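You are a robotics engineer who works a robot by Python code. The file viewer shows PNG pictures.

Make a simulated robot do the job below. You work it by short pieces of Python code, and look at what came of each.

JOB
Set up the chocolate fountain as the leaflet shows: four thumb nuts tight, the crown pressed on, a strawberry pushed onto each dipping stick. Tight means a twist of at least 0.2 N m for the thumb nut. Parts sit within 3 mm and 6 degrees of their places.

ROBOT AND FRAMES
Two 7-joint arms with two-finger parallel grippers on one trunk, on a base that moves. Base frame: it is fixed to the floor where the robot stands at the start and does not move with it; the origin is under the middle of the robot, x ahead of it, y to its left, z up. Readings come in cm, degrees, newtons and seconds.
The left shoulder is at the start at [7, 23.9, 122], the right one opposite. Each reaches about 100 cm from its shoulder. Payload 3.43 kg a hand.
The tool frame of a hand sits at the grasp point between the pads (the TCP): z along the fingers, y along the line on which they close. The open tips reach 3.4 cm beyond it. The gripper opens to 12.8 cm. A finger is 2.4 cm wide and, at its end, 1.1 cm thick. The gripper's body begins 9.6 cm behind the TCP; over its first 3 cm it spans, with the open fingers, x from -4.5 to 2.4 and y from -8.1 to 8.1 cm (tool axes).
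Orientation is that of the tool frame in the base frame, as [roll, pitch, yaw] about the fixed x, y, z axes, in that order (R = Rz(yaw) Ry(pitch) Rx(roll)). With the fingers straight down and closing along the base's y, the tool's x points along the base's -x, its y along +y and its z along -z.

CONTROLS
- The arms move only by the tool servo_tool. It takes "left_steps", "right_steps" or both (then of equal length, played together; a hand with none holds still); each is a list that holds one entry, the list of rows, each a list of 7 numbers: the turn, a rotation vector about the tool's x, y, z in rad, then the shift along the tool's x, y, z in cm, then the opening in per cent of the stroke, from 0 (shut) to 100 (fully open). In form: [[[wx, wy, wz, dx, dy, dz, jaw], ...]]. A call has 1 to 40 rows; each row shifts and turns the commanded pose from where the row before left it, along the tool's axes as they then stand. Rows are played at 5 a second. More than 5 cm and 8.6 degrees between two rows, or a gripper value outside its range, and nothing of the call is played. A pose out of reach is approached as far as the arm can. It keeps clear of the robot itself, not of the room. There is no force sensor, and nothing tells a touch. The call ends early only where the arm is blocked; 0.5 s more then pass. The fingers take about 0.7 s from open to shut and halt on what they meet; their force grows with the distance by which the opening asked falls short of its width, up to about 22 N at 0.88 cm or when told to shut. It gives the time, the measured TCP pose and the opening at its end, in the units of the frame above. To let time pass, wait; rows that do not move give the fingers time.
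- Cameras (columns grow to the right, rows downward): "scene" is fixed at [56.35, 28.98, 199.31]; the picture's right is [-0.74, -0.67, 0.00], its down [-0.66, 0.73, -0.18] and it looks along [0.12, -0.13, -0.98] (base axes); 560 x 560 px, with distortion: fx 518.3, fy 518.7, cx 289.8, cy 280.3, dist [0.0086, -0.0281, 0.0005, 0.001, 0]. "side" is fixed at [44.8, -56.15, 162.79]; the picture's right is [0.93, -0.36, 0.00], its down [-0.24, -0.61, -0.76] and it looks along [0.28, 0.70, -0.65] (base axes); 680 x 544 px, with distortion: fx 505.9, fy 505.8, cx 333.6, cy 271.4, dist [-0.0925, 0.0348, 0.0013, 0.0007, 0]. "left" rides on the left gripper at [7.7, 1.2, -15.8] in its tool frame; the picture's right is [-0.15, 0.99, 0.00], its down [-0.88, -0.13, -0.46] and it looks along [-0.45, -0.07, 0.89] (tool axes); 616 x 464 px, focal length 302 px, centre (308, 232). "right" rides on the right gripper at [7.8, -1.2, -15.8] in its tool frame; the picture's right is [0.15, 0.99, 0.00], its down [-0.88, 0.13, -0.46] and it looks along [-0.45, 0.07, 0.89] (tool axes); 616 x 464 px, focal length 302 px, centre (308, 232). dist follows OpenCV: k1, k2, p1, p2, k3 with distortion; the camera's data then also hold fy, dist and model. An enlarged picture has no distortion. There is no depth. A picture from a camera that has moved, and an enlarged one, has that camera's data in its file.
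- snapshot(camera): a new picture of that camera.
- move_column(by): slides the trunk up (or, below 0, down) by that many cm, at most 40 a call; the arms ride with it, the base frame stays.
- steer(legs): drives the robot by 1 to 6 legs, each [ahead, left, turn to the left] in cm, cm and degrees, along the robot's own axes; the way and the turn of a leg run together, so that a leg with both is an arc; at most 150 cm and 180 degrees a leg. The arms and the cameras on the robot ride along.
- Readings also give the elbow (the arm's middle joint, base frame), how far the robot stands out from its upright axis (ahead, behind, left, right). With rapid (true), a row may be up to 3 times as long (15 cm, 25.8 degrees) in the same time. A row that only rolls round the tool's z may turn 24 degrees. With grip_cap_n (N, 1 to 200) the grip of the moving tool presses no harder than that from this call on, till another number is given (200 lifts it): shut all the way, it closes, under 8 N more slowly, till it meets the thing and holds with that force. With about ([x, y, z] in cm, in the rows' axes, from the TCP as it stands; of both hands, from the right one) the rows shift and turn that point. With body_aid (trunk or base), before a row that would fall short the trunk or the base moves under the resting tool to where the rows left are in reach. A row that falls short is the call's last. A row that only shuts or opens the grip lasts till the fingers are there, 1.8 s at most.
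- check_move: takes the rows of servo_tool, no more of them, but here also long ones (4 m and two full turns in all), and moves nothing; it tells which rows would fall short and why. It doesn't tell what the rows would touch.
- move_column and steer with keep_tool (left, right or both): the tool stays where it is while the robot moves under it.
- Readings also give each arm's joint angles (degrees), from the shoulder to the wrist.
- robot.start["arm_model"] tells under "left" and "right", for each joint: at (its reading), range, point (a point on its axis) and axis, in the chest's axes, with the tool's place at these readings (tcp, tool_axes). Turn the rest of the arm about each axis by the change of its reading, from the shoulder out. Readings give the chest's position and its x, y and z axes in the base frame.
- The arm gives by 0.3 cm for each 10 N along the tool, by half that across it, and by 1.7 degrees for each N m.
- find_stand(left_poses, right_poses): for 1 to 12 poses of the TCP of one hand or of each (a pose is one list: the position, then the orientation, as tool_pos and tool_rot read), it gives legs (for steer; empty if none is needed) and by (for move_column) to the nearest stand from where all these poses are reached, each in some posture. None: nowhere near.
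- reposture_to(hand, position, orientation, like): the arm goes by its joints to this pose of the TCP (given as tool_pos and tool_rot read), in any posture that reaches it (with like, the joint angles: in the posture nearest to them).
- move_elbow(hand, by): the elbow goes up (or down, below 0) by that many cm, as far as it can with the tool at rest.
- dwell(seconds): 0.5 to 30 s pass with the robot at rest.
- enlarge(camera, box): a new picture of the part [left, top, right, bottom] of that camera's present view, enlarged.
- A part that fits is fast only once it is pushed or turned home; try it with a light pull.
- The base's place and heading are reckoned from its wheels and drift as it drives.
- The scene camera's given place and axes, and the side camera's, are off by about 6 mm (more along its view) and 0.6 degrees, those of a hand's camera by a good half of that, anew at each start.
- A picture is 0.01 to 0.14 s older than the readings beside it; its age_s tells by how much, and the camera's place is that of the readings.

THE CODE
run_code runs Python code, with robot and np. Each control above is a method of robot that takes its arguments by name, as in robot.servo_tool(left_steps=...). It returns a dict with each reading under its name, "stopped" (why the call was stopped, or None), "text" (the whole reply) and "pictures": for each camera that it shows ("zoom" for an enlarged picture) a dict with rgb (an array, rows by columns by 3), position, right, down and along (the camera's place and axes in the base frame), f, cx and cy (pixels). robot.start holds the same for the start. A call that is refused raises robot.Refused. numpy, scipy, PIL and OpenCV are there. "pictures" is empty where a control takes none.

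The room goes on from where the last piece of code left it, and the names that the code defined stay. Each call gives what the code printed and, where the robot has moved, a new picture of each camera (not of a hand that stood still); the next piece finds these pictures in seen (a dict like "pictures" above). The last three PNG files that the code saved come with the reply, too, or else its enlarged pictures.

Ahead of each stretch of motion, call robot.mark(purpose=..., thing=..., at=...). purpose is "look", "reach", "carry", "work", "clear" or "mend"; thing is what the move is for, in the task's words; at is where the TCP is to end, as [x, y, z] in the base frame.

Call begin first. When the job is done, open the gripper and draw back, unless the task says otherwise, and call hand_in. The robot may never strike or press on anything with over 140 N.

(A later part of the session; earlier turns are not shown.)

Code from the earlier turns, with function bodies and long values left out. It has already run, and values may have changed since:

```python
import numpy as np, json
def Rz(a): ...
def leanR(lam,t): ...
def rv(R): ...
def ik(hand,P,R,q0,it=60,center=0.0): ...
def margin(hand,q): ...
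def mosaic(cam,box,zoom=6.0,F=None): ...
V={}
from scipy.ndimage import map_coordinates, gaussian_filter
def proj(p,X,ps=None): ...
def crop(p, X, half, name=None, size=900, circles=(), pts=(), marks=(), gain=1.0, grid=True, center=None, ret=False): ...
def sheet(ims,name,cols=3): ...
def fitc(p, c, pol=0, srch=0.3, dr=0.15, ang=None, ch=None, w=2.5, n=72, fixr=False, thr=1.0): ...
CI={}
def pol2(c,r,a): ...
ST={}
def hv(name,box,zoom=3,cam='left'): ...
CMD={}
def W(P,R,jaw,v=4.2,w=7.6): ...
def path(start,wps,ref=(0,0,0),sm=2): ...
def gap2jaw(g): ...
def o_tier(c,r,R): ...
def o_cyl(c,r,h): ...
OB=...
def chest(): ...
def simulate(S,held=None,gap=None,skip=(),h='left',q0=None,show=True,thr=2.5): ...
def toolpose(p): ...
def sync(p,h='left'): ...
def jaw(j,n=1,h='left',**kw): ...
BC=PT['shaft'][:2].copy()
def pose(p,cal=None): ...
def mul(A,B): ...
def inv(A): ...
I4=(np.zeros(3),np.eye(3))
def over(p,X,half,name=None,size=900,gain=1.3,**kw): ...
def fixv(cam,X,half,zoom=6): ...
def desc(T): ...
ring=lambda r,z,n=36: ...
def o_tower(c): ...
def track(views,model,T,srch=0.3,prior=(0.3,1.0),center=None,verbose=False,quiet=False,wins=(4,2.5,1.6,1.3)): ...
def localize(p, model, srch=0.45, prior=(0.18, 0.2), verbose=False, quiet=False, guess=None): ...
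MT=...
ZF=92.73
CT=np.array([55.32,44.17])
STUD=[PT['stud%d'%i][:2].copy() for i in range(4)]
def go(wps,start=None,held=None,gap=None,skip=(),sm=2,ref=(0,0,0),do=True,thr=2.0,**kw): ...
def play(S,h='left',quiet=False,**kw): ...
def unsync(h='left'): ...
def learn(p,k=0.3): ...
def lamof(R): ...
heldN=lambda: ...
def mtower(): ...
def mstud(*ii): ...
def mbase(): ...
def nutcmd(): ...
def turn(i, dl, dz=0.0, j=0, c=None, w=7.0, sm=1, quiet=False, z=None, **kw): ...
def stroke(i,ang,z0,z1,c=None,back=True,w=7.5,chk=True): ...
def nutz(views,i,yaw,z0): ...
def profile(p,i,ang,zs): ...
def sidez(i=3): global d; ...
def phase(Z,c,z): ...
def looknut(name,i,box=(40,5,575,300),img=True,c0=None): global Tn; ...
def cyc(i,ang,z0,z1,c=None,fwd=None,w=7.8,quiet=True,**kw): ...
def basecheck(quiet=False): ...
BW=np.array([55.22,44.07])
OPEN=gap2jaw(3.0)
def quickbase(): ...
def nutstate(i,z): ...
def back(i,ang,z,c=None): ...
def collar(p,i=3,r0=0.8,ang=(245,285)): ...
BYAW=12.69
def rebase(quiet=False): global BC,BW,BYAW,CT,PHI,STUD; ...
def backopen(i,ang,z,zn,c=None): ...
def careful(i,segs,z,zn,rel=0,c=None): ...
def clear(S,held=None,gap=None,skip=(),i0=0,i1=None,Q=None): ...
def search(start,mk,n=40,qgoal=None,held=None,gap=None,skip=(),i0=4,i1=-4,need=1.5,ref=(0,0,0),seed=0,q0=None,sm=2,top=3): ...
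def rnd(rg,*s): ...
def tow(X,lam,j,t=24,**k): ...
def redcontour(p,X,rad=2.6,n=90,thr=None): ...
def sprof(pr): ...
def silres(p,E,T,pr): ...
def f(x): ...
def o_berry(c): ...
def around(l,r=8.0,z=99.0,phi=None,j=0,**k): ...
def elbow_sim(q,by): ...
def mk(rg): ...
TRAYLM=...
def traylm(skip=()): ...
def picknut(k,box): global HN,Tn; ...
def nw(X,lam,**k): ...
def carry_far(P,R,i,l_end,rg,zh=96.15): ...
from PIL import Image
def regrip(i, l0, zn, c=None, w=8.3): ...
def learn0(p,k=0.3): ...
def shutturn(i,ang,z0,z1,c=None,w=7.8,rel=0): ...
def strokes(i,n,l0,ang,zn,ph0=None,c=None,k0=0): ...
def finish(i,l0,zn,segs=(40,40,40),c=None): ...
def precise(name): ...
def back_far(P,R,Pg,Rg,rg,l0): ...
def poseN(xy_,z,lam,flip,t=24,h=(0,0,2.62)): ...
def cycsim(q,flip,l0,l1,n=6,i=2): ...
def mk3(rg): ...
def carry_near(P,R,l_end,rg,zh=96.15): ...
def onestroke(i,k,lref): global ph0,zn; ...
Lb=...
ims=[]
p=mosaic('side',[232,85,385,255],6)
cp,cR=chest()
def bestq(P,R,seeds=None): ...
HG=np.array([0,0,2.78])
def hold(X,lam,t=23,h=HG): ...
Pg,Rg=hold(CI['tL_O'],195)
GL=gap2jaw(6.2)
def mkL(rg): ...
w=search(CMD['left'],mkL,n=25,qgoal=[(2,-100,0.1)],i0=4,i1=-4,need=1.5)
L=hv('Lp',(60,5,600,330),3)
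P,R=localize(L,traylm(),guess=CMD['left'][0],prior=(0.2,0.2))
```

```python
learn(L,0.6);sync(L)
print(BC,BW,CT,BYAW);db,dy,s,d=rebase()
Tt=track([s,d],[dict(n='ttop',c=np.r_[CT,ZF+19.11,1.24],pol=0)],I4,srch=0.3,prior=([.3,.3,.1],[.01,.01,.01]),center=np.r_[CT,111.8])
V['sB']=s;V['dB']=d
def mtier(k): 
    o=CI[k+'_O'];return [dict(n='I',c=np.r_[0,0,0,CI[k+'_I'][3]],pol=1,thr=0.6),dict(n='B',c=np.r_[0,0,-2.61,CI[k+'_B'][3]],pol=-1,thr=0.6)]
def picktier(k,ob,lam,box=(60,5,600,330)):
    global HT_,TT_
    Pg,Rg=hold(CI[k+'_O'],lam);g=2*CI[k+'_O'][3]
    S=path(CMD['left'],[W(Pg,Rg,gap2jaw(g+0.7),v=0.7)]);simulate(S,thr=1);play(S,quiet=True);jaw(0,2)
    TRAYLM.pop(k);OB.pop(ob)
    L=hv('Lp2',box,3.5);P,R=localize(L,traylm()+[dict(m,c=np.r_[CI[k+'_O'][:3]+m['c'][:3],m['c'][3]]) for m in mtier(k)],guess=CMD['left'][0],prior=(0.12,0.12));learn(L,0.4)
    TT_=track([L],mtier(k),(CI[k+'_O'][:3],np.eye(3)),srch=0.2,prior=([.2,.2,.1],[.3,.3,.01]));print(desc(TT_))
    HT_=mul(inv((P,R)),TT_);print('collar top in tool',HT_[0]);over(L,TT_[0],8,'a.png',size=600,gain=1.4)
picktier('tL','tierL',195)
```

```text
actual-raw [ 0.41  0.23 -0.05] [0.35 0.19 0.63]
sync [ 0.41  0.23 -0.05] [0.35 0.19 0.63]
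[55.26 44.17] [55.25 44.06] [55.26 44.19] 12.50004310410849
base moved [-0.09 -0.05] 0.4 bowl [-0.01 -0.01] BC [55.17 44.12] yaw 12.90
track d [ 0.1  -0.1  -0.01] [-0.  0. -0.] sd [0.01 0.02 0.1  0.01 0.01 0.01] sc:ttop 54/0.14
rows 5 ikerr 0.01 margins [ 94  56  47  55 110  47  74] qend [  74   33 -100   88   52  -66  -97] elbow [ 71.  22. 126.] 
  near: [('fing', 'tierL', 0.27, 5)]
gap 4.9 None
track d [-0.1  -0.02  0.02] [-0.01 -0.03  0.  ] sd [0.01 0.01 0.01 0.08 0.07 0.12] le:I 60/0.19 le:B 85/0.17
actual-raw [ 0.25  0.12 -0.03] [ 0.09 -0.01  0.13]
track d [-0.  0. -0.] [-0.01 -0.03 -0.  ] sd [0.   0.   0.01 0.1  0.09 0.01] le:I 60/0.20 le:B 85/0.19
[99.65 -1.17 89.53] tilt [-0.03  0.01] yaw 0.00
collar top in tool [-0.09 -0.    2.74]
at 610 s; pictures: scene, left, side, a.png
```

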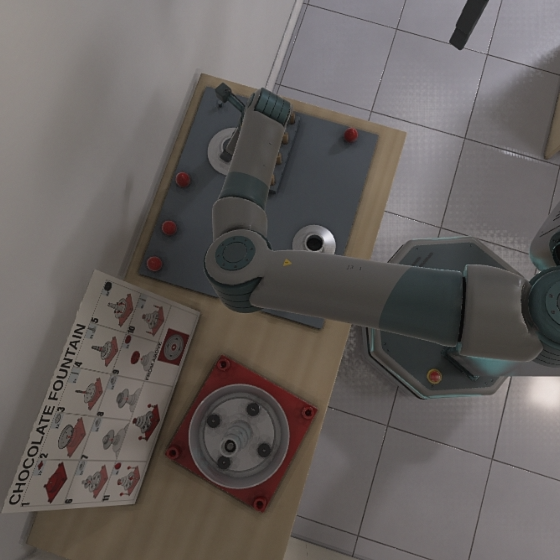

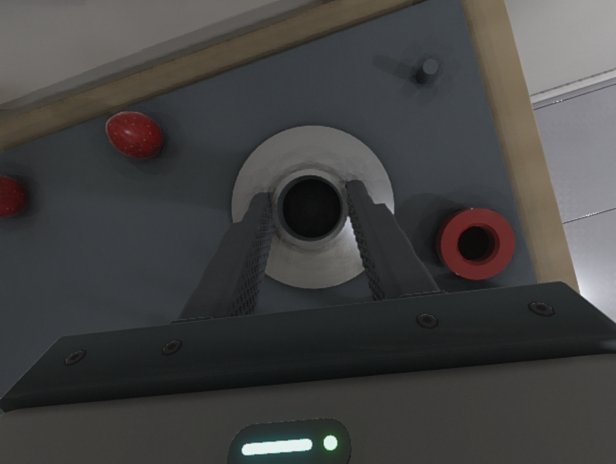

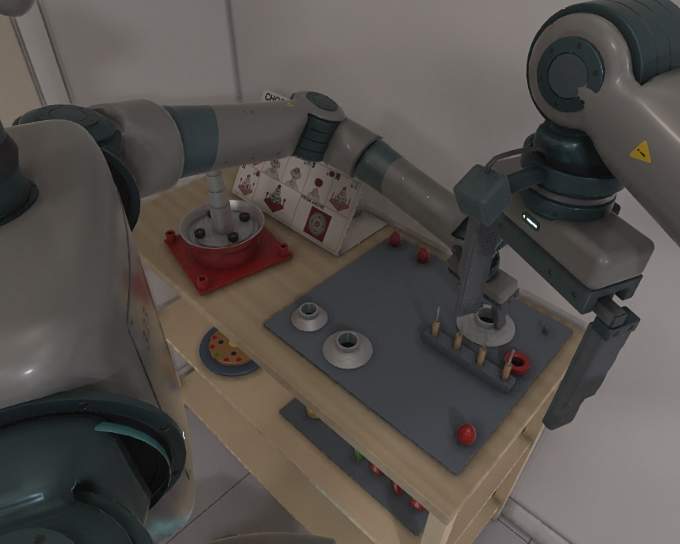

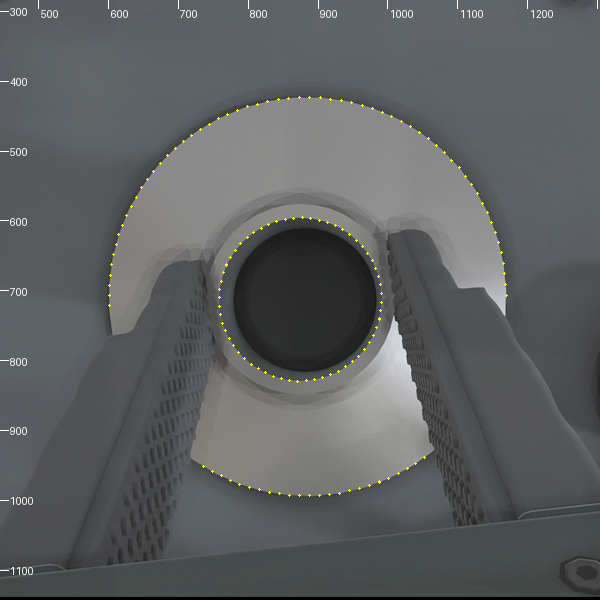

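```python
P,R,j=unsync()
def partat(H,X,lam):
    R0=H[1].T;R=Rz(lam-lamof(R0))@R0;return np.array(X[:3],float)-R@H[0],R
def pw(H,X,lam,j=0,**k): return W(*partat(H,X,lam),j,**k)
def heldT(k,H): return np.vstack([ring(CI[k+'_B'][3],-2.8,30),ring(CI[k+'_O'][3],0,12),ring(CI[k+'_I'][3],-2.8,16)])@H[1].T+H[0]
X0=P+R@HT_[0];l0=lamof(R);CT2=CT+[0.07,-0.07]
def mkc(rg):
    a=rnd(rg,4,4,3,15,3,3,15,12)
    le=232+a[7]
    return [pw(HT_,X0+[0,0,3],l0,v=2),pw(HT_,X0+[-2,4,10],l0+2),pw(HT_,np.array([83,24,109])+a[:3],210+a[3]),pw(HT_,np.array([67,39,117.5])+np.r_[a[4:6],0],225+a[6]),pw(HT_,[*(CT2+[3,-1]),118],le,v=3.5),pw(HT_,[*CT2,117],le,v=2),pw(HT_,[*CT2,115.5],le,v=1)]
w=search(CMD['left'],mkc,n=30,held=heldT('tL',HT_),gap=4.9,i0=4,i1=-3,need=1.5,ref=HT_[0])
robot.mark(purpose='carry',thing='large tier',at=[float(v) for v in partat(HT_,[*CT2,102.65],232)[0]])
S,q=go(w,held=heldT('tL',HT_),gap=4.9,ref=HT_[0],thr=3)
L=hv('L50',(120,20,500,330),4);P,R=localize(L,mbase(),guess=CMD['left'][0]);print(P-CMD['left'][0],np.degrees(rv(R@CMD['left'][1].T)))
TT_=track([L],mtier('tL'),mul((P,R),HT_),srch=0.15,prior=([.1,.1,.1],[.5,.5,.01]));print(desc(TT_))
over(L,TT_[0],9,'a.png',size=900,gain=1.4,circles=[np.r_[CT2,111.84,1.55],np.r_[CT2,111.84,1.24]])
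```

```text
cost 12.5 rows 24 [  99  120  -89  132   72  -89 -118] [70 27 47 12 90 22 54] [2 5 2 4 2 2 3] (np.float64(2.5837519513014087), 'tower', 21)
rows 24 ikerr 0.01 margins [70 27 47 12 90 22 54] qend [  99  120  -89  132   72  -89 -118] elbow [ 16.  39. 134.] 
  near: [('held', 'tray', -0.02, 0), ('held', 'tower', 1.0, 24), ('fing', 'tray', 1.73, 0), ('held', 'crown', 2.77, 0), ('fing', 'tower', 2.77, 24)]
every row is in reach
t 616.0 cmd [ 54.64  43.29 118.05] read-cmd [-0.02  0.21 -0.13] [ 0.26 -0.25  0.14] cam-cmd [ 0.03  0.28 -0.13] [ 0.24 -0.13  0.17] gap 4.9 
  q [100.6, 120.7, -89.8, 132.2, 71.4, -89.7, -118.1] elbow [15.25, 39.18, 133.51] chest [27.9, -22.83, 136.85]
track d [ 0.13 -0.02  0.14] [-0.04 -0.03 -0.09] sd [0.06 0.07 0.02 0.12 0.11 0.03] le:FL 36/0.13 le:FLi 40/0.13 le:NR 9/0.10 le:FR 37/0.12 le:FRi 40/0.12 le:NL 20/0.18
[-0.22  0.08 -0.22] [ 0.28 -0.16  0.24]
track d [ 0.01  0.01 -0.01] [-0.12  0.1   0.  ] sd [0.   0.01 0.01 0.1  0.07 0.01] le:I 19/0.12 le:B 79/0.19
[ 55.04  44.18 115.27] tilt [-0.06 -0.16] yaw 37.48
at 616 s; pictures: scene, left, side, a.png
```

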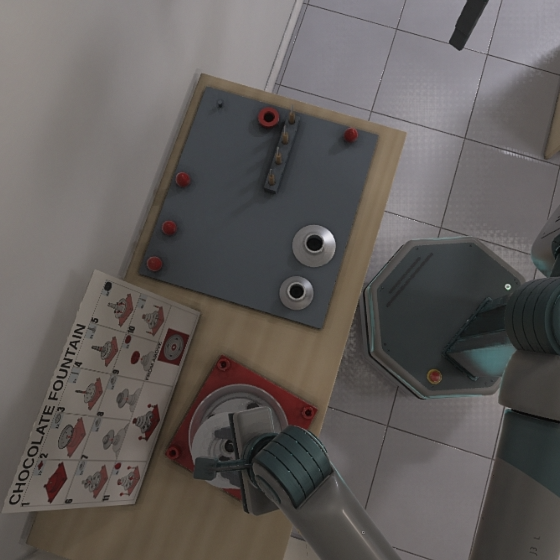

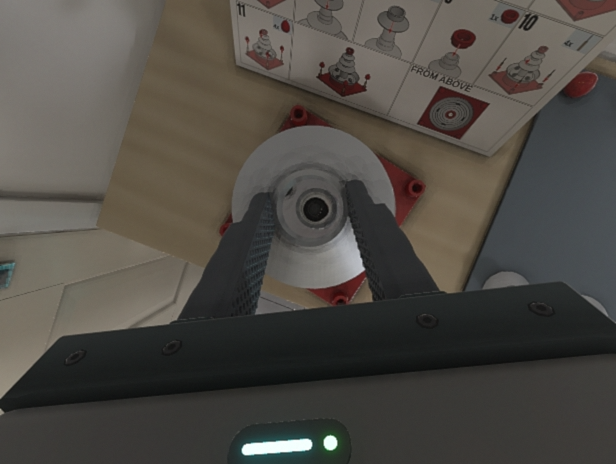

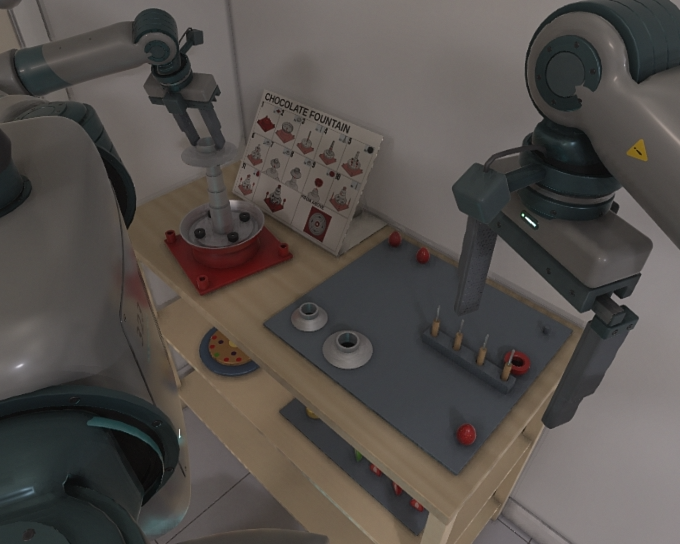

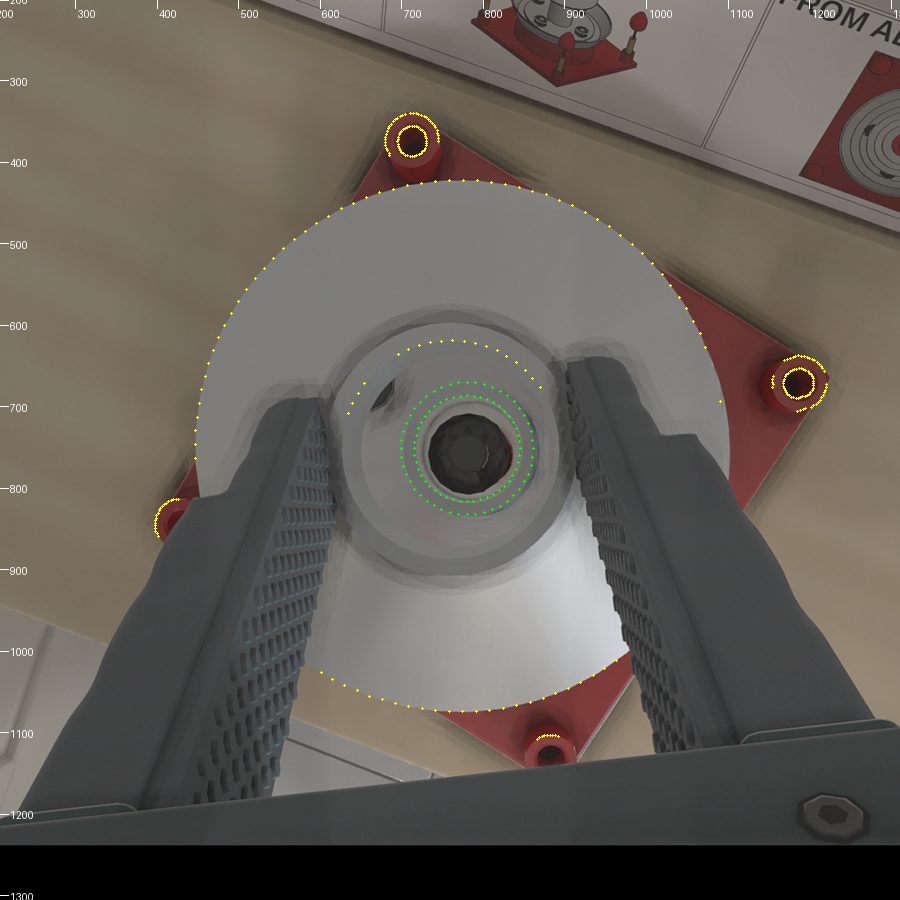

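```python
Z=hv('Z50',[262,160,362,260],6);Z['_ps']=L['_ps']
def enh(p,X,half,size=700,lo=None,**kw):
    q=dict(p);g=p['rgb'].astype(float);u=proj(p,np.array([X]))[0];h=int(half*p['f']/np.linalg.norm(np.array(X)-pose(p)[0]))
    sub=g[max(0,int(u[1])-h):int(u[1])+h,max(0,int(u[0])-h):int(u[0])+h];a,b=np.percentile(sub,[lo or 12,99]);q['rgb']=np.clip((gaussian_filter(g,(0.8,0.8,0))-a)/(b-a)*255,0,255).astype('uint8')
    return crop(q,X,half,size=size,**kw)
ci,E1,s1=fitc(Z,np.r_[CT2,111.84,1.24],pol=0,srch=0.15,dr=0.04,thr=0.2);print(ci,s1)
co,E2,s2=fitc(Z,np.r_[ci[:2],111.84,1.55],pol=0,srch=0.05,dr=0.04,thr=0.15);print(co,s2)
sheet([enh(Z,np.r_[CT2,111.84],3.2,lo=25),enh(Z,np.r_[CT2,111.84],3.2,lo=25,pts=[E1]+([] if E2 is None else [E2]))],'a.png')
```

```text
[ 55.26  44.02 111.84   1.25] (72, 0.14)
[ 55.26  44.02 111.84   1.55] (65, 0.27)
at 616 s; pictures: a.png
```

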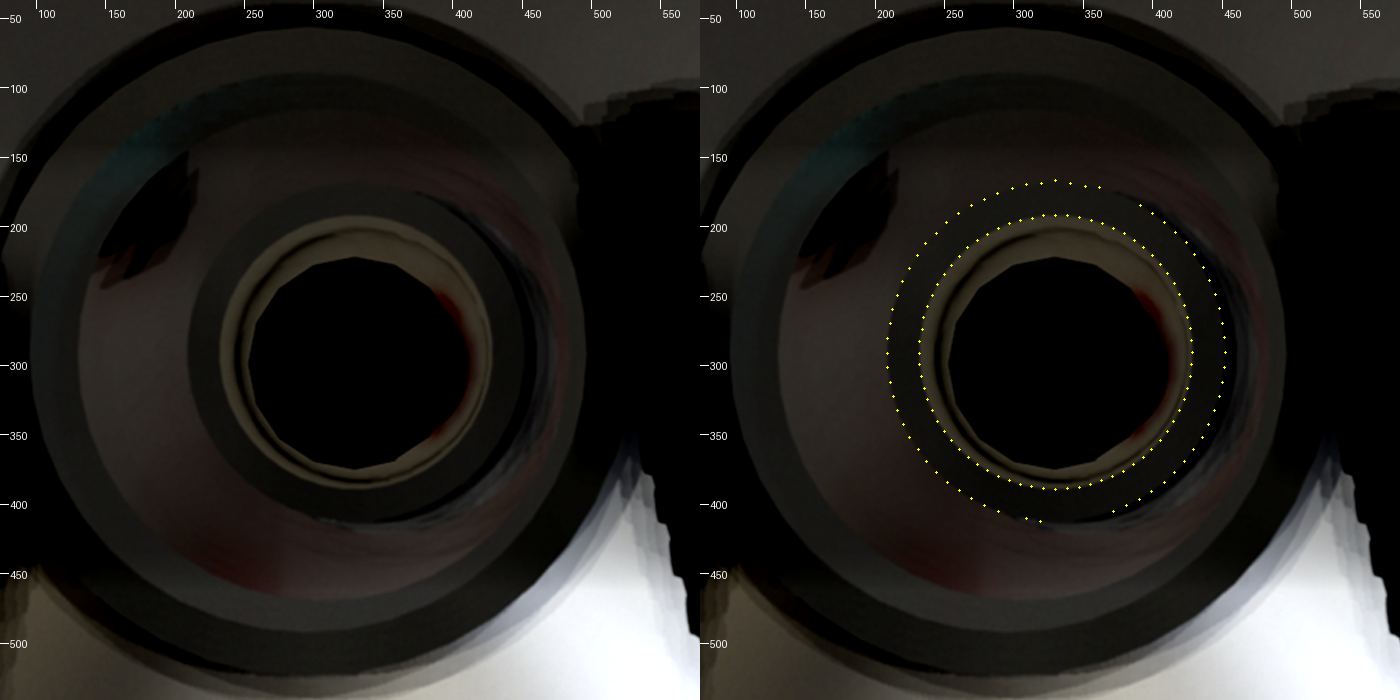

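```python
for nm in ('Lb','La','L48','L44','L43','L42','L37','L35'):
    p=dict(V[nm]);p.pop('_E',None);ps=p['_ps']
    T=track([p],mbase(),I4,srch=0.3,prior=(0.3,0.3),center=toolpose(p)[0],quiet=True);p['_ps']=mul(inv(T),ps)
    c,E,s=fitc(p,np.r_[CT2,ZF,7.0],pol=0,srch=0.15,dr=0.05,thr=0.3,n=120)
    print(nm,c,s)
print(BC,BW)
Image.new('RGB',(8,8)).save('a.png')
```

```text
Lb [55.27 44.05 92.73  6.99] (70, 0.38)
La [55.27 44.05 92.73  6.99] (70, 0.3)
L48 [55.27 44.05 92.73  6.99] (76, 0.36)
L44 [55.27 44.05 92.73  6.99] (72, 0.31)
L43 [55.27 44.05 92.73  6.99] (77, 0.35)
L42 [55.27 44.05 92.73  6.99] (67, 0.35)
L37 [55.27 44.05 92.73  6.99] (81, 0.21)
L35 [55.27 44.05 92.73  6.99] (88, 0.34)
[55.17 44.12] [55.15 44.  ]
at 616 s; pictures: a.png
```

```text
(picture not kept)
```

```python
CT=np.array([55.265,44.035]);OB['tower']=o_tower([*CT,ZF-.34])
learn(L);sync(L);HT_=mul(inv(toolpose(L)),TT_);lamp=lamof(CMD['left'][1]);print(lamp)
def mtop(): return [dict(n='ti',c=np.r_[CT,111.84,1.245],pol=0,thr=0.25,nomask=True,sg=0.3)]
def looktier(name,k,H,img=True,box=(90,5,540,330)):
    global TT_
    L=hv(name,box,4);P,R=localize(L,mbase()+mtop(),guess=CMD['left'][0],srch=0.3);print('tool-cmd',P-CMD['left'][0],np.degrees(rv(R@CMD['left'][1].T)),'gap',ST['left_finger_gap'])
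    TT_=track([L],mtier(k),mul((P,R),H),srch=0.15,prior=([.1,.1,.1],[.5,.5,.01]));b=TT_[0]-2.8*TT_[1][:,2]
    c,E,s=fitc(L,np.r_[CT,111.84,1.245],pol=0,srch=0.1,dr=0.03,thr=0.2)
    print(desc(TT_),'bottom off',b[:2]-CT,'z %.2f'%b[2],'top seen',None if c is None else c[:2]-CT,'in tool',R.T@(TT_[0]-P))
    if img: over(L,TT_[0],11,'a.png',size=800,gain=1.4)
    return L
S,q=go([pw(HT_,[*CT,114.6],lamp,v=0.5),pw(HT_,[*CT,108.5],lamp,v=1.4),pw(HT_,[*CT,107.1],lamp,v=0.8)],ref=HT_[0],gap=4.9,thr=0.5)
L=looktier('L51','tL',HT_)
```

```text
actual-raw [-0.22  0.08 -0.22] [ 0.28 -0.16  0.24]
sync [-0.22  0.08 -0.22] [ 0.28 -0.16  0.24]
232.35395397139
rows 10 ikerr 0.02 margins [69 26 42 12 93 25 54] qend [ 100  121 -105  132   61  -79 -114] elbow [ 15.  39. 133.] 
  near: []
every row is in reach
t 618.3 cmd [ 54.65  43.23 109.66] read-cmd [0.19 0.13 0.02] [-0.41 -0.2  -0.18] cam-cmd [0.37 0.11 0.04] [-0.31 -0.48 -0.19] gap 4.9 
  q [99.6, 121.4, -104.5, 131.7, 61.2, -78.1, -114.3] elbow [14.85, 39.12, 132.67] chest [27.93, -22.74, 136.62]
track d [0.01 0.09 0.06] [-0.08 -0.02 -0.06] sd [0.   0.   0.01 0.01 0.01 0.02] le:rim 80/0.16 le:rimI 85/0.14 le:FL 36/0.10 le:FLi 40/0.21 le:FR 43/0.30 le:FRi 39/0.36 le:NL 49/0.22 le:NLi 40/0.24 le:ti 60/0.12
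tool-cmd [ 0.04 -0.09 -0.06] [-0.28 -0.32 -0.12] gap 4.9
track d [-0. -0.  0.] [ 0.02 -0.    0.  ] sd [0.03 0.03 0.01 0.45 0.46 0.01] le:B 85/0.16
[ 55.32  43.93 107.04] tilt [-0.33  0.26] yaw 37.48 bottom off [ 0.07 -0.12] z 104.24 top seen [-0.  0.] in tool [-0.08 -0.    2.75]
at 618 s; pictures: scene, left, side, a.png
```

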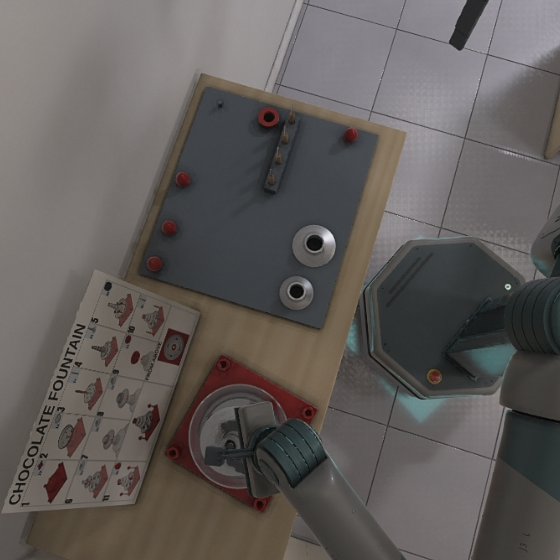

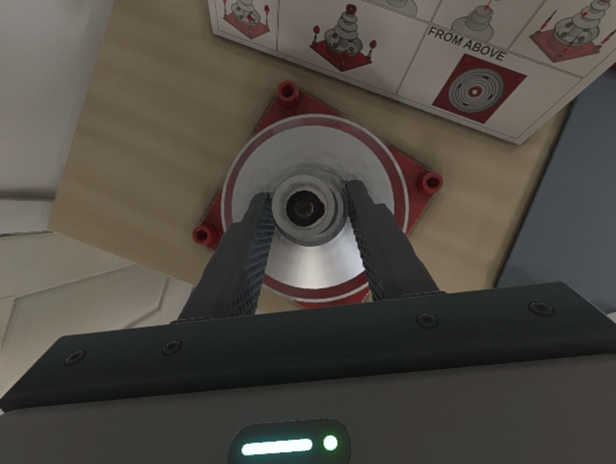

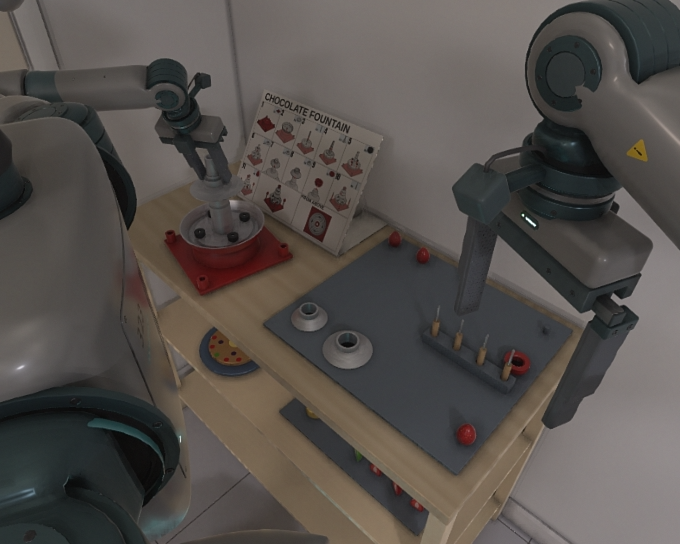

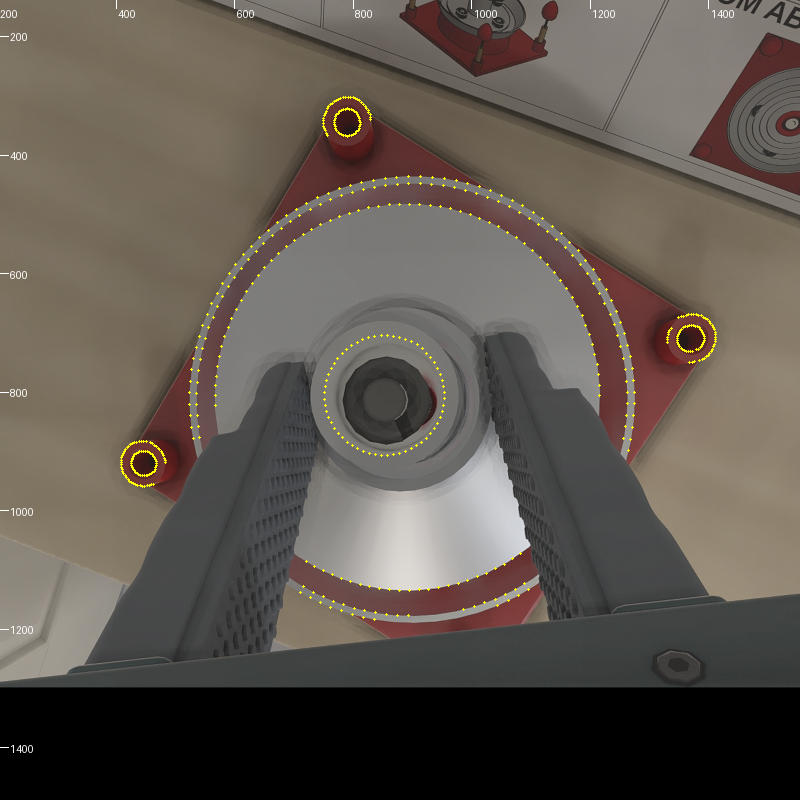

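```python
learn(L);sync(L)
S,q=go([pw(HT_,[*CT,106.8],lamp,v=0.15)],ref=HT_[0],gap=4.9,thr=0.5,sm=1)
L=looktier('L52','tL',HT_,img=False);Image.new('RGB',(8,8)).save('a.png')
```

```text
actual-raw [-0.1  -0.01 -0.22] [-0.08 -0.43  0.05]
sync [ 0.04 -0.09 -0.06] [-0.28 -0.32 -0.12]
rows 3 ikerr 0.00 margins [ 70  26  42  12 103  37  58] qend [  99  121 -105  132   61  -78 -113] elbow [ 15.  39. 133.] 
  near: []
every row is in reach
t 619.2 cmd [ 54.65  43.23 109.36] read-cmd [0.33 0.29 0.02] [-0.13  0.17 -0.18] cam-cmd [0.27 0.22 0.13] [-0.01  0.04 -0.17] gap 4.9 
  q [99.4, 121.2, -104.7, 131.6, 60.8, -78.1, -114.2] elbow [15.43, 39.26, 132.86] chest [27.92, -22.74, 136.62]
track d [ 0.1   0.06 -0.01] [-0.06 -0.   -0.07] sd [0.   0.   0.01 0.01 0.01 0.02] le:rim 80/0.17 le:rimI 84/0.13 le:FL 37/0.11 le:FLi 40/0.22 le:FR 44/0.26 le:FRi 39/0.32 le:NL 49/0.21 le:NLi 40/0.26 le:ti 60/0.08
tool-cmd [-0.04  0.    0.03] [-0.01  0.11 -0.11] gap 4.9
track d [ 0.05 -0.07  0.  ] [ 0.87  0.64 -0.  ] sd [0.   0.01 0.01 0.1  0.09 0.01] le:I 17/0.65 le:B 85/0.18
[ 55.27  43.97 106.83] tilt [ 0.74 -0.86] yaw 37.49 bottom off [-0.03 -0.02] z 104.03 top seen [-0.  0.] in tool [-0.1   0.07  2.74]
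at 619 s; pictures: scene, side, a.png
```

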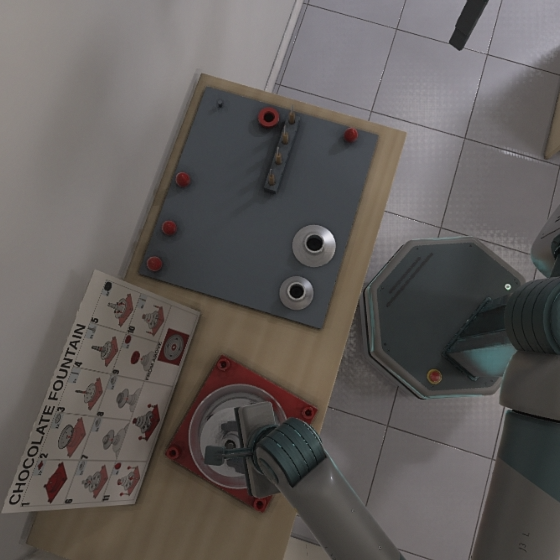

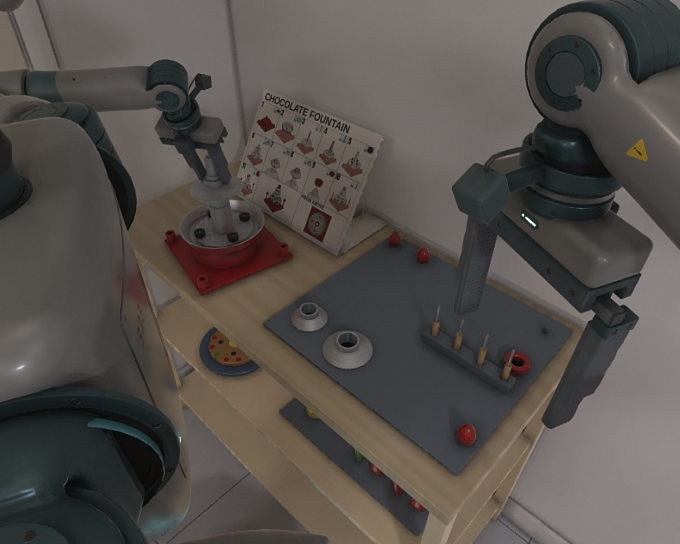

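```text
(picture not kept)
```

```python
_mtier=mtier
def mtier(k,both=False): return _mtier(k) if both else _mtier(k)[1:]
sync(L)
S,q=go([pw(HT_,[*CT,106.1],lamp,v=0.25)],ref=HT_[0],gap=4.9,thr=0.5,sm=1,quiet=True)
L=looktier('L53','tL',HT_,img=False)
if TT_[0][2]<106.22:
    S,q=go([pw(HT_,[*CT,103.6],lamp,v=0.7),pw(HT_,[*CT,102.85],lamp,v=0.3)],ref=HT_[0],gap=4.9,thr=0.5,quiet=True)
    L=looktier('L54','tL',HT_,img=False)
p=fixv('side',[*CT,104],11);crop(p,[*CT,104],10,'a.png',size=700,gain=1.4)
```

```text
sync [-0.04  0.    0.03] [-0.01  0.11 -0.11]
rows 4 ikerr 0.00 margins [ 71  26  41  12 103  37  58] qend [  99  121 -106  132   60  -77 -113] elbow [ 15.  40. 133.] 
  near: []
every row is in reach
track d [ 0.03  0.06 -0.06] [-0.1  -0.   -0.04] sd [0.   0.   0.01 0.01 0.01 0.02] le:rim 77/0.17 le:rimI 81/0.14 le:FL 36/0.10 le:FLi 40/0.20 le:FR 43/0.27 le:FRi 40/0.36 le:NL 49/0.24 le:NLi 40/0.33 le:ti 60/0.12
tool-cmd [ 0.05 -0.04  0.07] [ 0.03  0.08 -0.12] gap 4.9
track d [-0. -0.  0.] [ 0.02 -0.   -0.  ] sd [0.03 0.03 0.01 0.45 0.46 0.01] le:B 85/0.16
[ 55.31  43.99 106.17] tilt [ 0.08 -0.04] yaw 37.48 bottom off [ 0.04 -0.04] z 103.37 top seen [0. 0.] in tool [-0.08 -0.    2.75]
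rows 9 ikerr 0.01 margins [ 71  26  35  12 104  38  59] qend [  99  120 -112  131   55  -73 -111] elbow [ 16.  40. 132.] 
  near: [('fing', 'tower', 0.35, 4)]
every row is in reach
track d [-0.    0.04 -0.04] [-0.09 -0.05 -0.11] sd [0.   0.   0.01 0.01 0.01 0.02] le:rim 74/0.22 le:rimI 74/0.18 le:FL 36/0.14 le:FLi 40/0.27 le:FR 46/0.22 le:FRi 40/0.39 le:NL 52/0.17 le:NLi 40/0.26 le:ti 60/0.14
tool-cmd [0.1  0.02 0.07] [ 0.01  0.12 -0.1 ] gap 4.9
track d [-0. -0. -0.] [-0.01  0.01  0.  ] sd [0.03 0.03 0.01 0.45 0.46 0.01] le:B 85/0.16
[ 55.36  44.05 102.92] tilt [0.13 0.  ] yaw 37.50 bottom off [0.09 0.01] z 100.12 top seen [-0. -0.] in tool [-0.09 -0.    2.75]
at 623 s; pictures: scene, left, side, a.png
```

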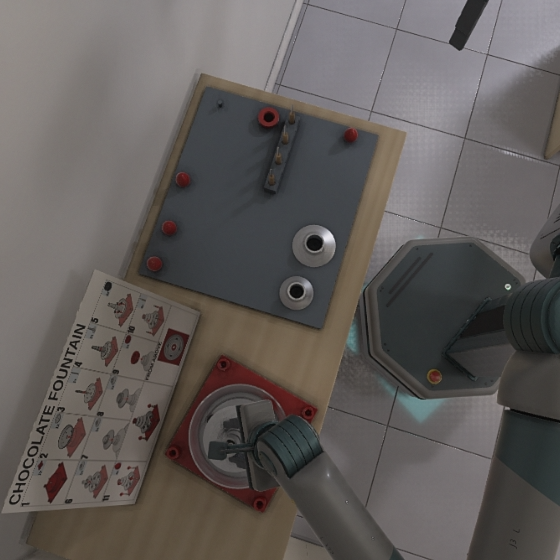

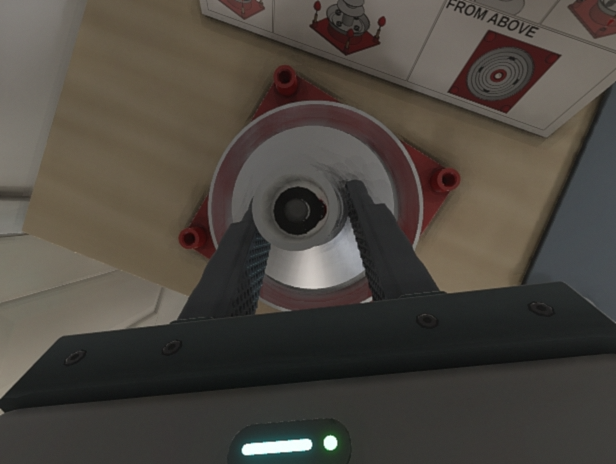

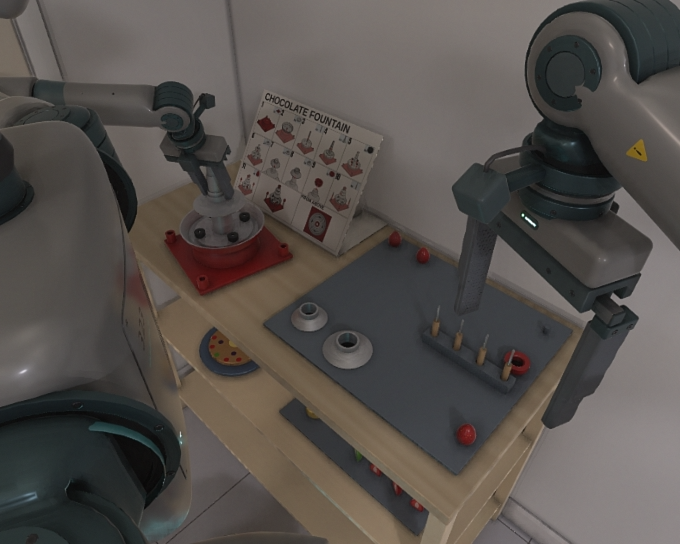

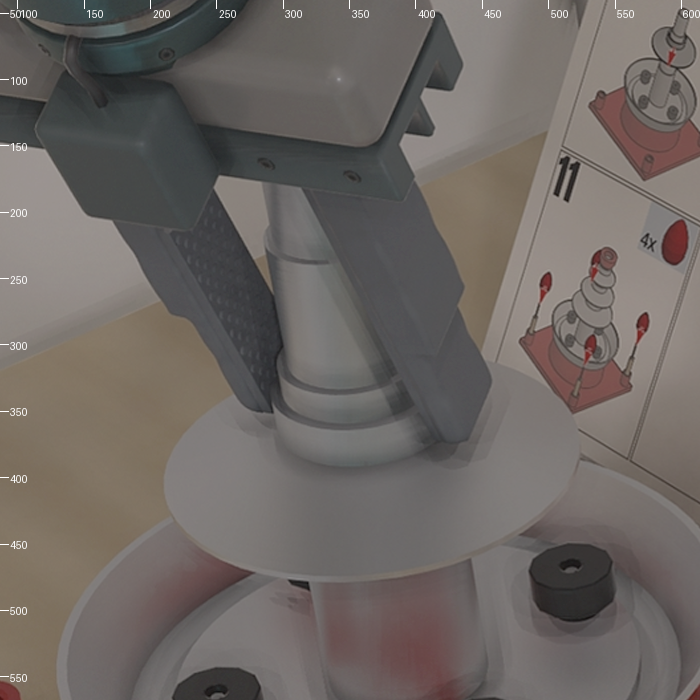

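```python
S,q=go([pw(HT_,[*(CT-[0.05,0]),102.42],lamp,v=0.2)],ref=HT_[0],gap=4.9,thr=0.3,sm=1,quiet=True)
L=looktier('L55','tL',HT_,img=False);Image.new('RGB',(8,8)).save('a.png')
```

```text
rows 4 ikerr 0.00 margins [ 72  27  35  14 108  42  61] qend [  98  120 -112  130   55  -72 -110] elbow [ 16.  40. 132.] 
  near: []
every row is in reach
track d [ 0.03  0.01 -0.14] [-0.03 -0.03 -0.06] sd [0.   0.   0.01 0.01 0.01 0.02] le:rim 75/0.22 le:rimI 75/0.19 le:FL 37/0.14 le:FLi 40/0.30 le:FR 46/0.22 le:FRi 40/0.39 le:NL 49/0.17 le:NLi 40/0.26 le:ti 60/0.15
tool-cmd [0.03 0.03 0.22] [ 0.04  0.05 -0.12] gap 4.9
track d [-0.   -0.01 -0.01] [-0.04  0.    0.  ] sd [0.03 0.03 0.01 0.45 0.46 0.01] le:B 85/0.17
[ 55.24  44.06 102.63] tilt [ 0.06 -0.01] yaw 37.48 bottom off [-0.03  0.03] z 99.83 top seen [-0.  0.] in tool [-0.09 -0.    2.75]
at 623 s; pictures: scene, side, a.png
```

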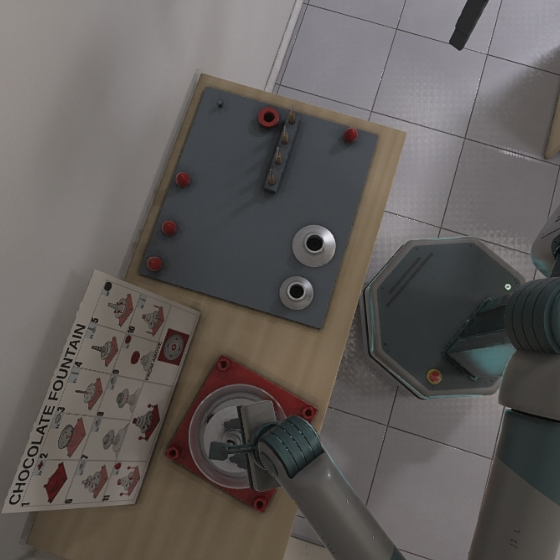

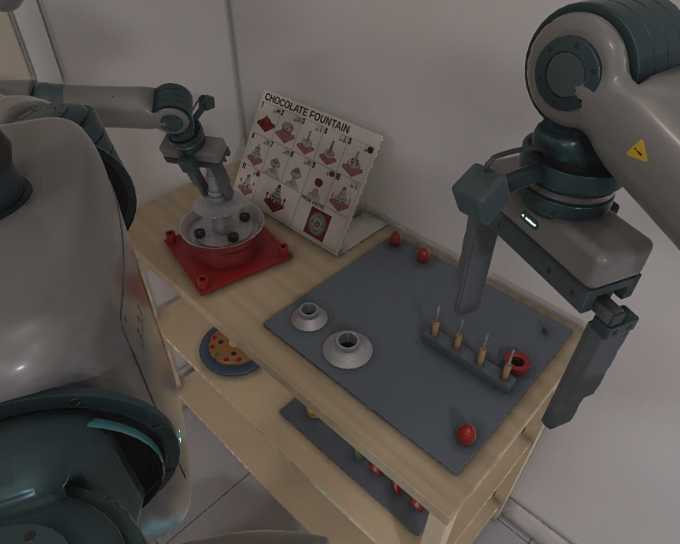

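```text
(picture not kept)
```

```python
robot.mark(purpose='clear',thing='large tier',at=[float(v) for v in CMD['left'][0]+[0,0,3]])
jaw(gap2jaw(6.4),2)
L=looktier('L56','tL',HT_,img=False);learn(L,0.4)
ZL=TT_[0][2];OB['tierL']=o_tier([*CT,ZL-2.77],2.52,6.0)
P,R,j=unsync();X0=P+R@HG;l0=lamof(R)
def hw(X,lam,j,t=23,h=HG,**k): return W(*hold(X,lam,t,h),j,**k)
def mkout(k,lamg,rg,up=2.5):
    a=rnd(rg,12,2,10,4,4,3,12,3);Pg,Rg=hold(CI[k+'_O'],lamg);G_=gap2jaw(2*CI[k+'_O'][3]+1.2);l1=285+a[0]
    return [hw(X0+[0,0,1.0],l0+5,j,v=1.0),hw(X0+[0,0,up+a[1]*0.3],l1-20,j,v=1.5),hw(np.r_[pol2(CT,5,l1-8),X0[2]+up+0.5],l1-5,j,v=2.5),hw(np.r_[pol2(CT,12,l1+10),X0[2]+up-1+a[7]*0.5],l1+10+a[2],j),hw((np.r_[pol2(CT,12,l1+10),X0[2]]+CI[k+'_O'][:3]+[0,0,6])/2+a[3:6]+[3,0,0],lamg+5+a[6],G_),W(Pg+[0,1,5],Rg,G_,v=3.5),W(Pg+[0,0,2.0],Rg,G_,v=1.5)]
for lamg in (285,305):
    w=search(CMD['left'],lambda rg:mkout('tM',lamg,rg),n=25,qgoal=[(2,-100,0.1)],i0=3,i1=-3,need=0.9)
Image.new('RGB',(8,8)).save('a.png')
```

```text
gap 6.42 None
track d [ 0.04  0.04 -0.03] [-0.03 -0.05 -0.03] sd [0.   0.   0.01 0.01 0.01 0.02] le:rim 69/0.24 le:rimI 72/0.18 le:FL 36/0.17 le:FLi 40/0.27 le:FR 48/0.23 le:FRi 40/0.35 le:NL 49/0.19 le:NLi 40/0.26 le:ti 60/0.10
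tool-cmd [0.04 0.02 0.06] [ 0.06  0.09 -0.13] gap 6.42
track d [-0.02 -0.02  0.15] [-0.03  0.04  0.  ] sd [0.03 0.03 0.01 0.46 0.46 0.01] le:B 89/0.14
[ 55.23  44.03 102.63] tilt [ 0.13 -0.03] yaw 37.47 bottom off [-0.04  0.  ] z 99.83 top seen [-0. -0.] in tool [-0.05 -0.01  2.6 ]
actual-raw [-0.05  0.01 -0.06] [-0.01 -0.11 -0.21]
cost 14.1 rows 22 [  85   35 -121  120   74  -86   15] [62 26 23 11 88 14 60] [ 3  7  2  2  3  4 12] (np.float64(0.7485655937959819), 'tierL', 3)
cost 14.3 rows 21 [  84   35 -120  120   74  -87   14] [64 26 22  9 88 16 60] [ 3  8  3  2  2  5 12] (np.float64(0.8646228292686983), 'tierL', 3)
cost 15.1 rows 21 [  84   35 -120  120   74  -87   14] [63 26 20  8 88 15 60] [ 3  7  3  3  3  4 13] (np.float64(0.8267554872832156), 'tierL', 3)
cost 15.1 rows 22 [  85   34 -121  120   74  -85   15] [62 26 22 13 87 14 60] [ 3  7  3  1  4  4 12] (np.float64(0.7564233067213695), 'tierL', 3)
cost 15.1 rows 22 [  85   34 -121  120   74  -85   15] [63 26 24  8 80 13 60] [ 2  7  2  3  4  5 12] (np.float64(0.9233613332340178), 'tierL', 3)
cost 14.2 rows 22 [  85   36 -119  115   82  -84   26] [64 26 23  9 80 16 60] [ 2  8  3  3  4  4 12] (np.float64(0.8338846209054707), 'tierL', 3)
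cost 15.0 rows 21 [  85   36 -119  115   82  -84   26] [63 26 21 10 80 15 60] [ 3  8  3  3  3  4 13] (np.float64(0.8263740716129494), 'tierL', 3)
cost 15.0 rows 22 [  86   36 -120  115   83  -83   26] [62 26 22 13 79 14 60] [ 3  7  3  2  4  4 12] (np.float64(0.756379338663758), 'tierL', 3)
cost 15.0 rows 22 [  86   36 -120  115   83  -83   26] [63 26 24  8 73 13 60] [ 2  7  2  4  4  5 12] (np.float64(0.9238510877744343), 'tierL', 3)
at 624 s; pictures: scene, left, side, a.png
```

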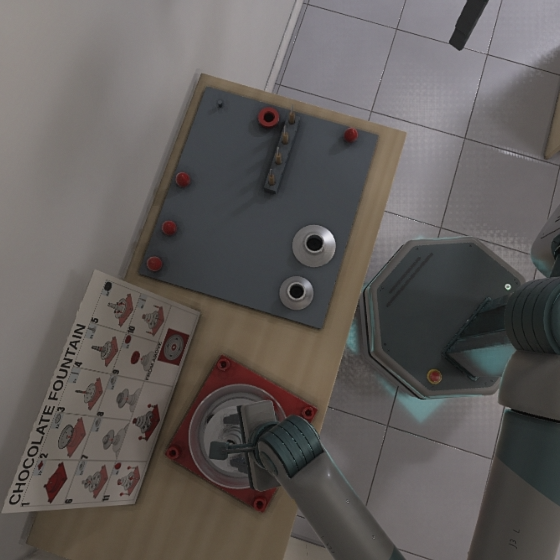

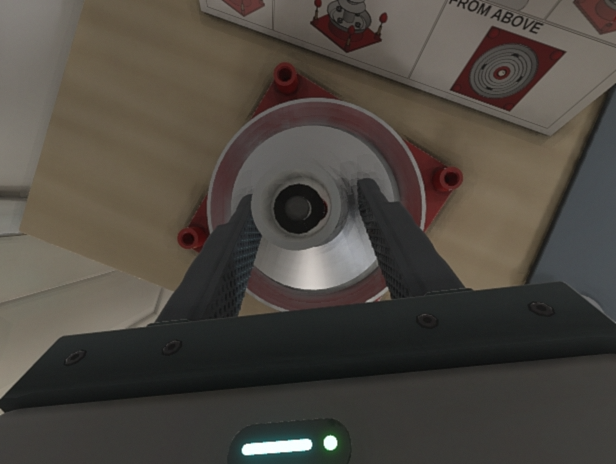

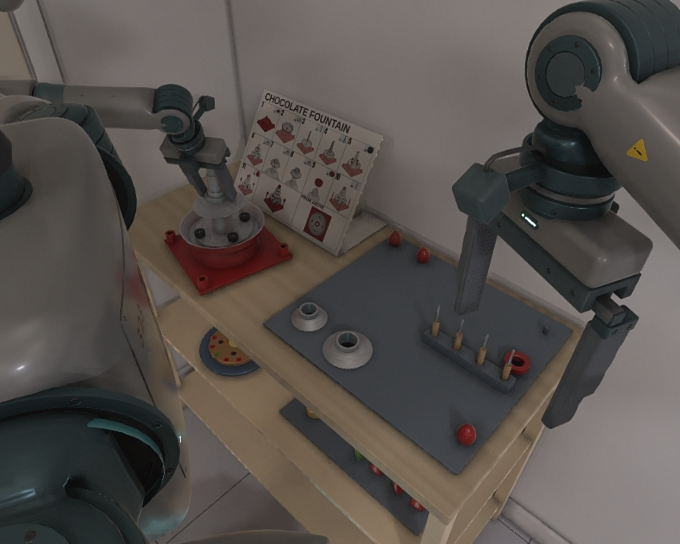

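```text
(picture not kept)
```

```python
w=search(CMD['left'],lambda rg:mkout('tM',290,rg),n=25,qgoal=[(2,-100,0.1)],i0=3,i1=-3,need=0.85)
robot.mark(purpose='reach',thing='medium tier',at=[float(v) for v in hold(CI['tM_O'],290)[0]])
S,q=go(w,thr=2.0)
L=hv('Lp',(30,5,600,330),3);P,R=localize(L,traylm(),guess=CMD['left'][0],prior=(0.2,0.2));print(P-CMD['left'][0],np.degrees(rv(R@CMD['left'][1].T)))
over(L,CI['tM_O'][:3],12,'a.png',size=700,gain=1.4)
```

```text
cost 14.1 rows 22 [  85   35 -120  118   76  -85   17] [62 26 23 12 85 14 60] [ 3  7  2  2  3  4 12] (np.float64(0.7485689072617083), 'tierL', 3)
cost 14.3 rows 21 [  84   35 -119  118   76  -86   17] [64 26 22  9 86 16 60] [ 3  8  3  2  2  5 12] (np.float64(0.8648470620714513), 'tierL', 3)
rows 21 ikerr 0.01 margins [64 27 22  9 86 16 61] qend [  84   35 -119  118   76  -86   17] elbow [ 71.  23. 132.] 
  near: [('fing', 'tierL', 0.32, 0), ('fing', 'tower', 1.07, 3), ('fing', 'tierM', 1.2, 21)]
every row is in reach
t 629.4 cmd [70.91  2.39 94.08] read-cmd [0.14 0.24 0.13] [0.06 0.12 0.24] cam-cmd [0.3  0.07 0.34] [0.07 0.08 0.14] gap 5.74 
  q [83.2, 36.6, -116.8, 119.7, 75.7, -88.6, 17.3] elbow [70.07, 24.34, 130.45] chest [28.18, -23.02, 136.3]
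track d [-0.08 -0.09  0.  ] [-0.03 -0.08 -0.03] sd [0.01 0.01 0.02 0.07 0.09 0.03] le:tM_I 60/0.13 le:tM_B 80/0.12 le:tS_I 60/0.09 le:tS_B 120/0.11
[0.1  0.11 0.1 ] [0.1  0.18 0.22]
at 629 s; pictures: scene, left, side, a.png
```

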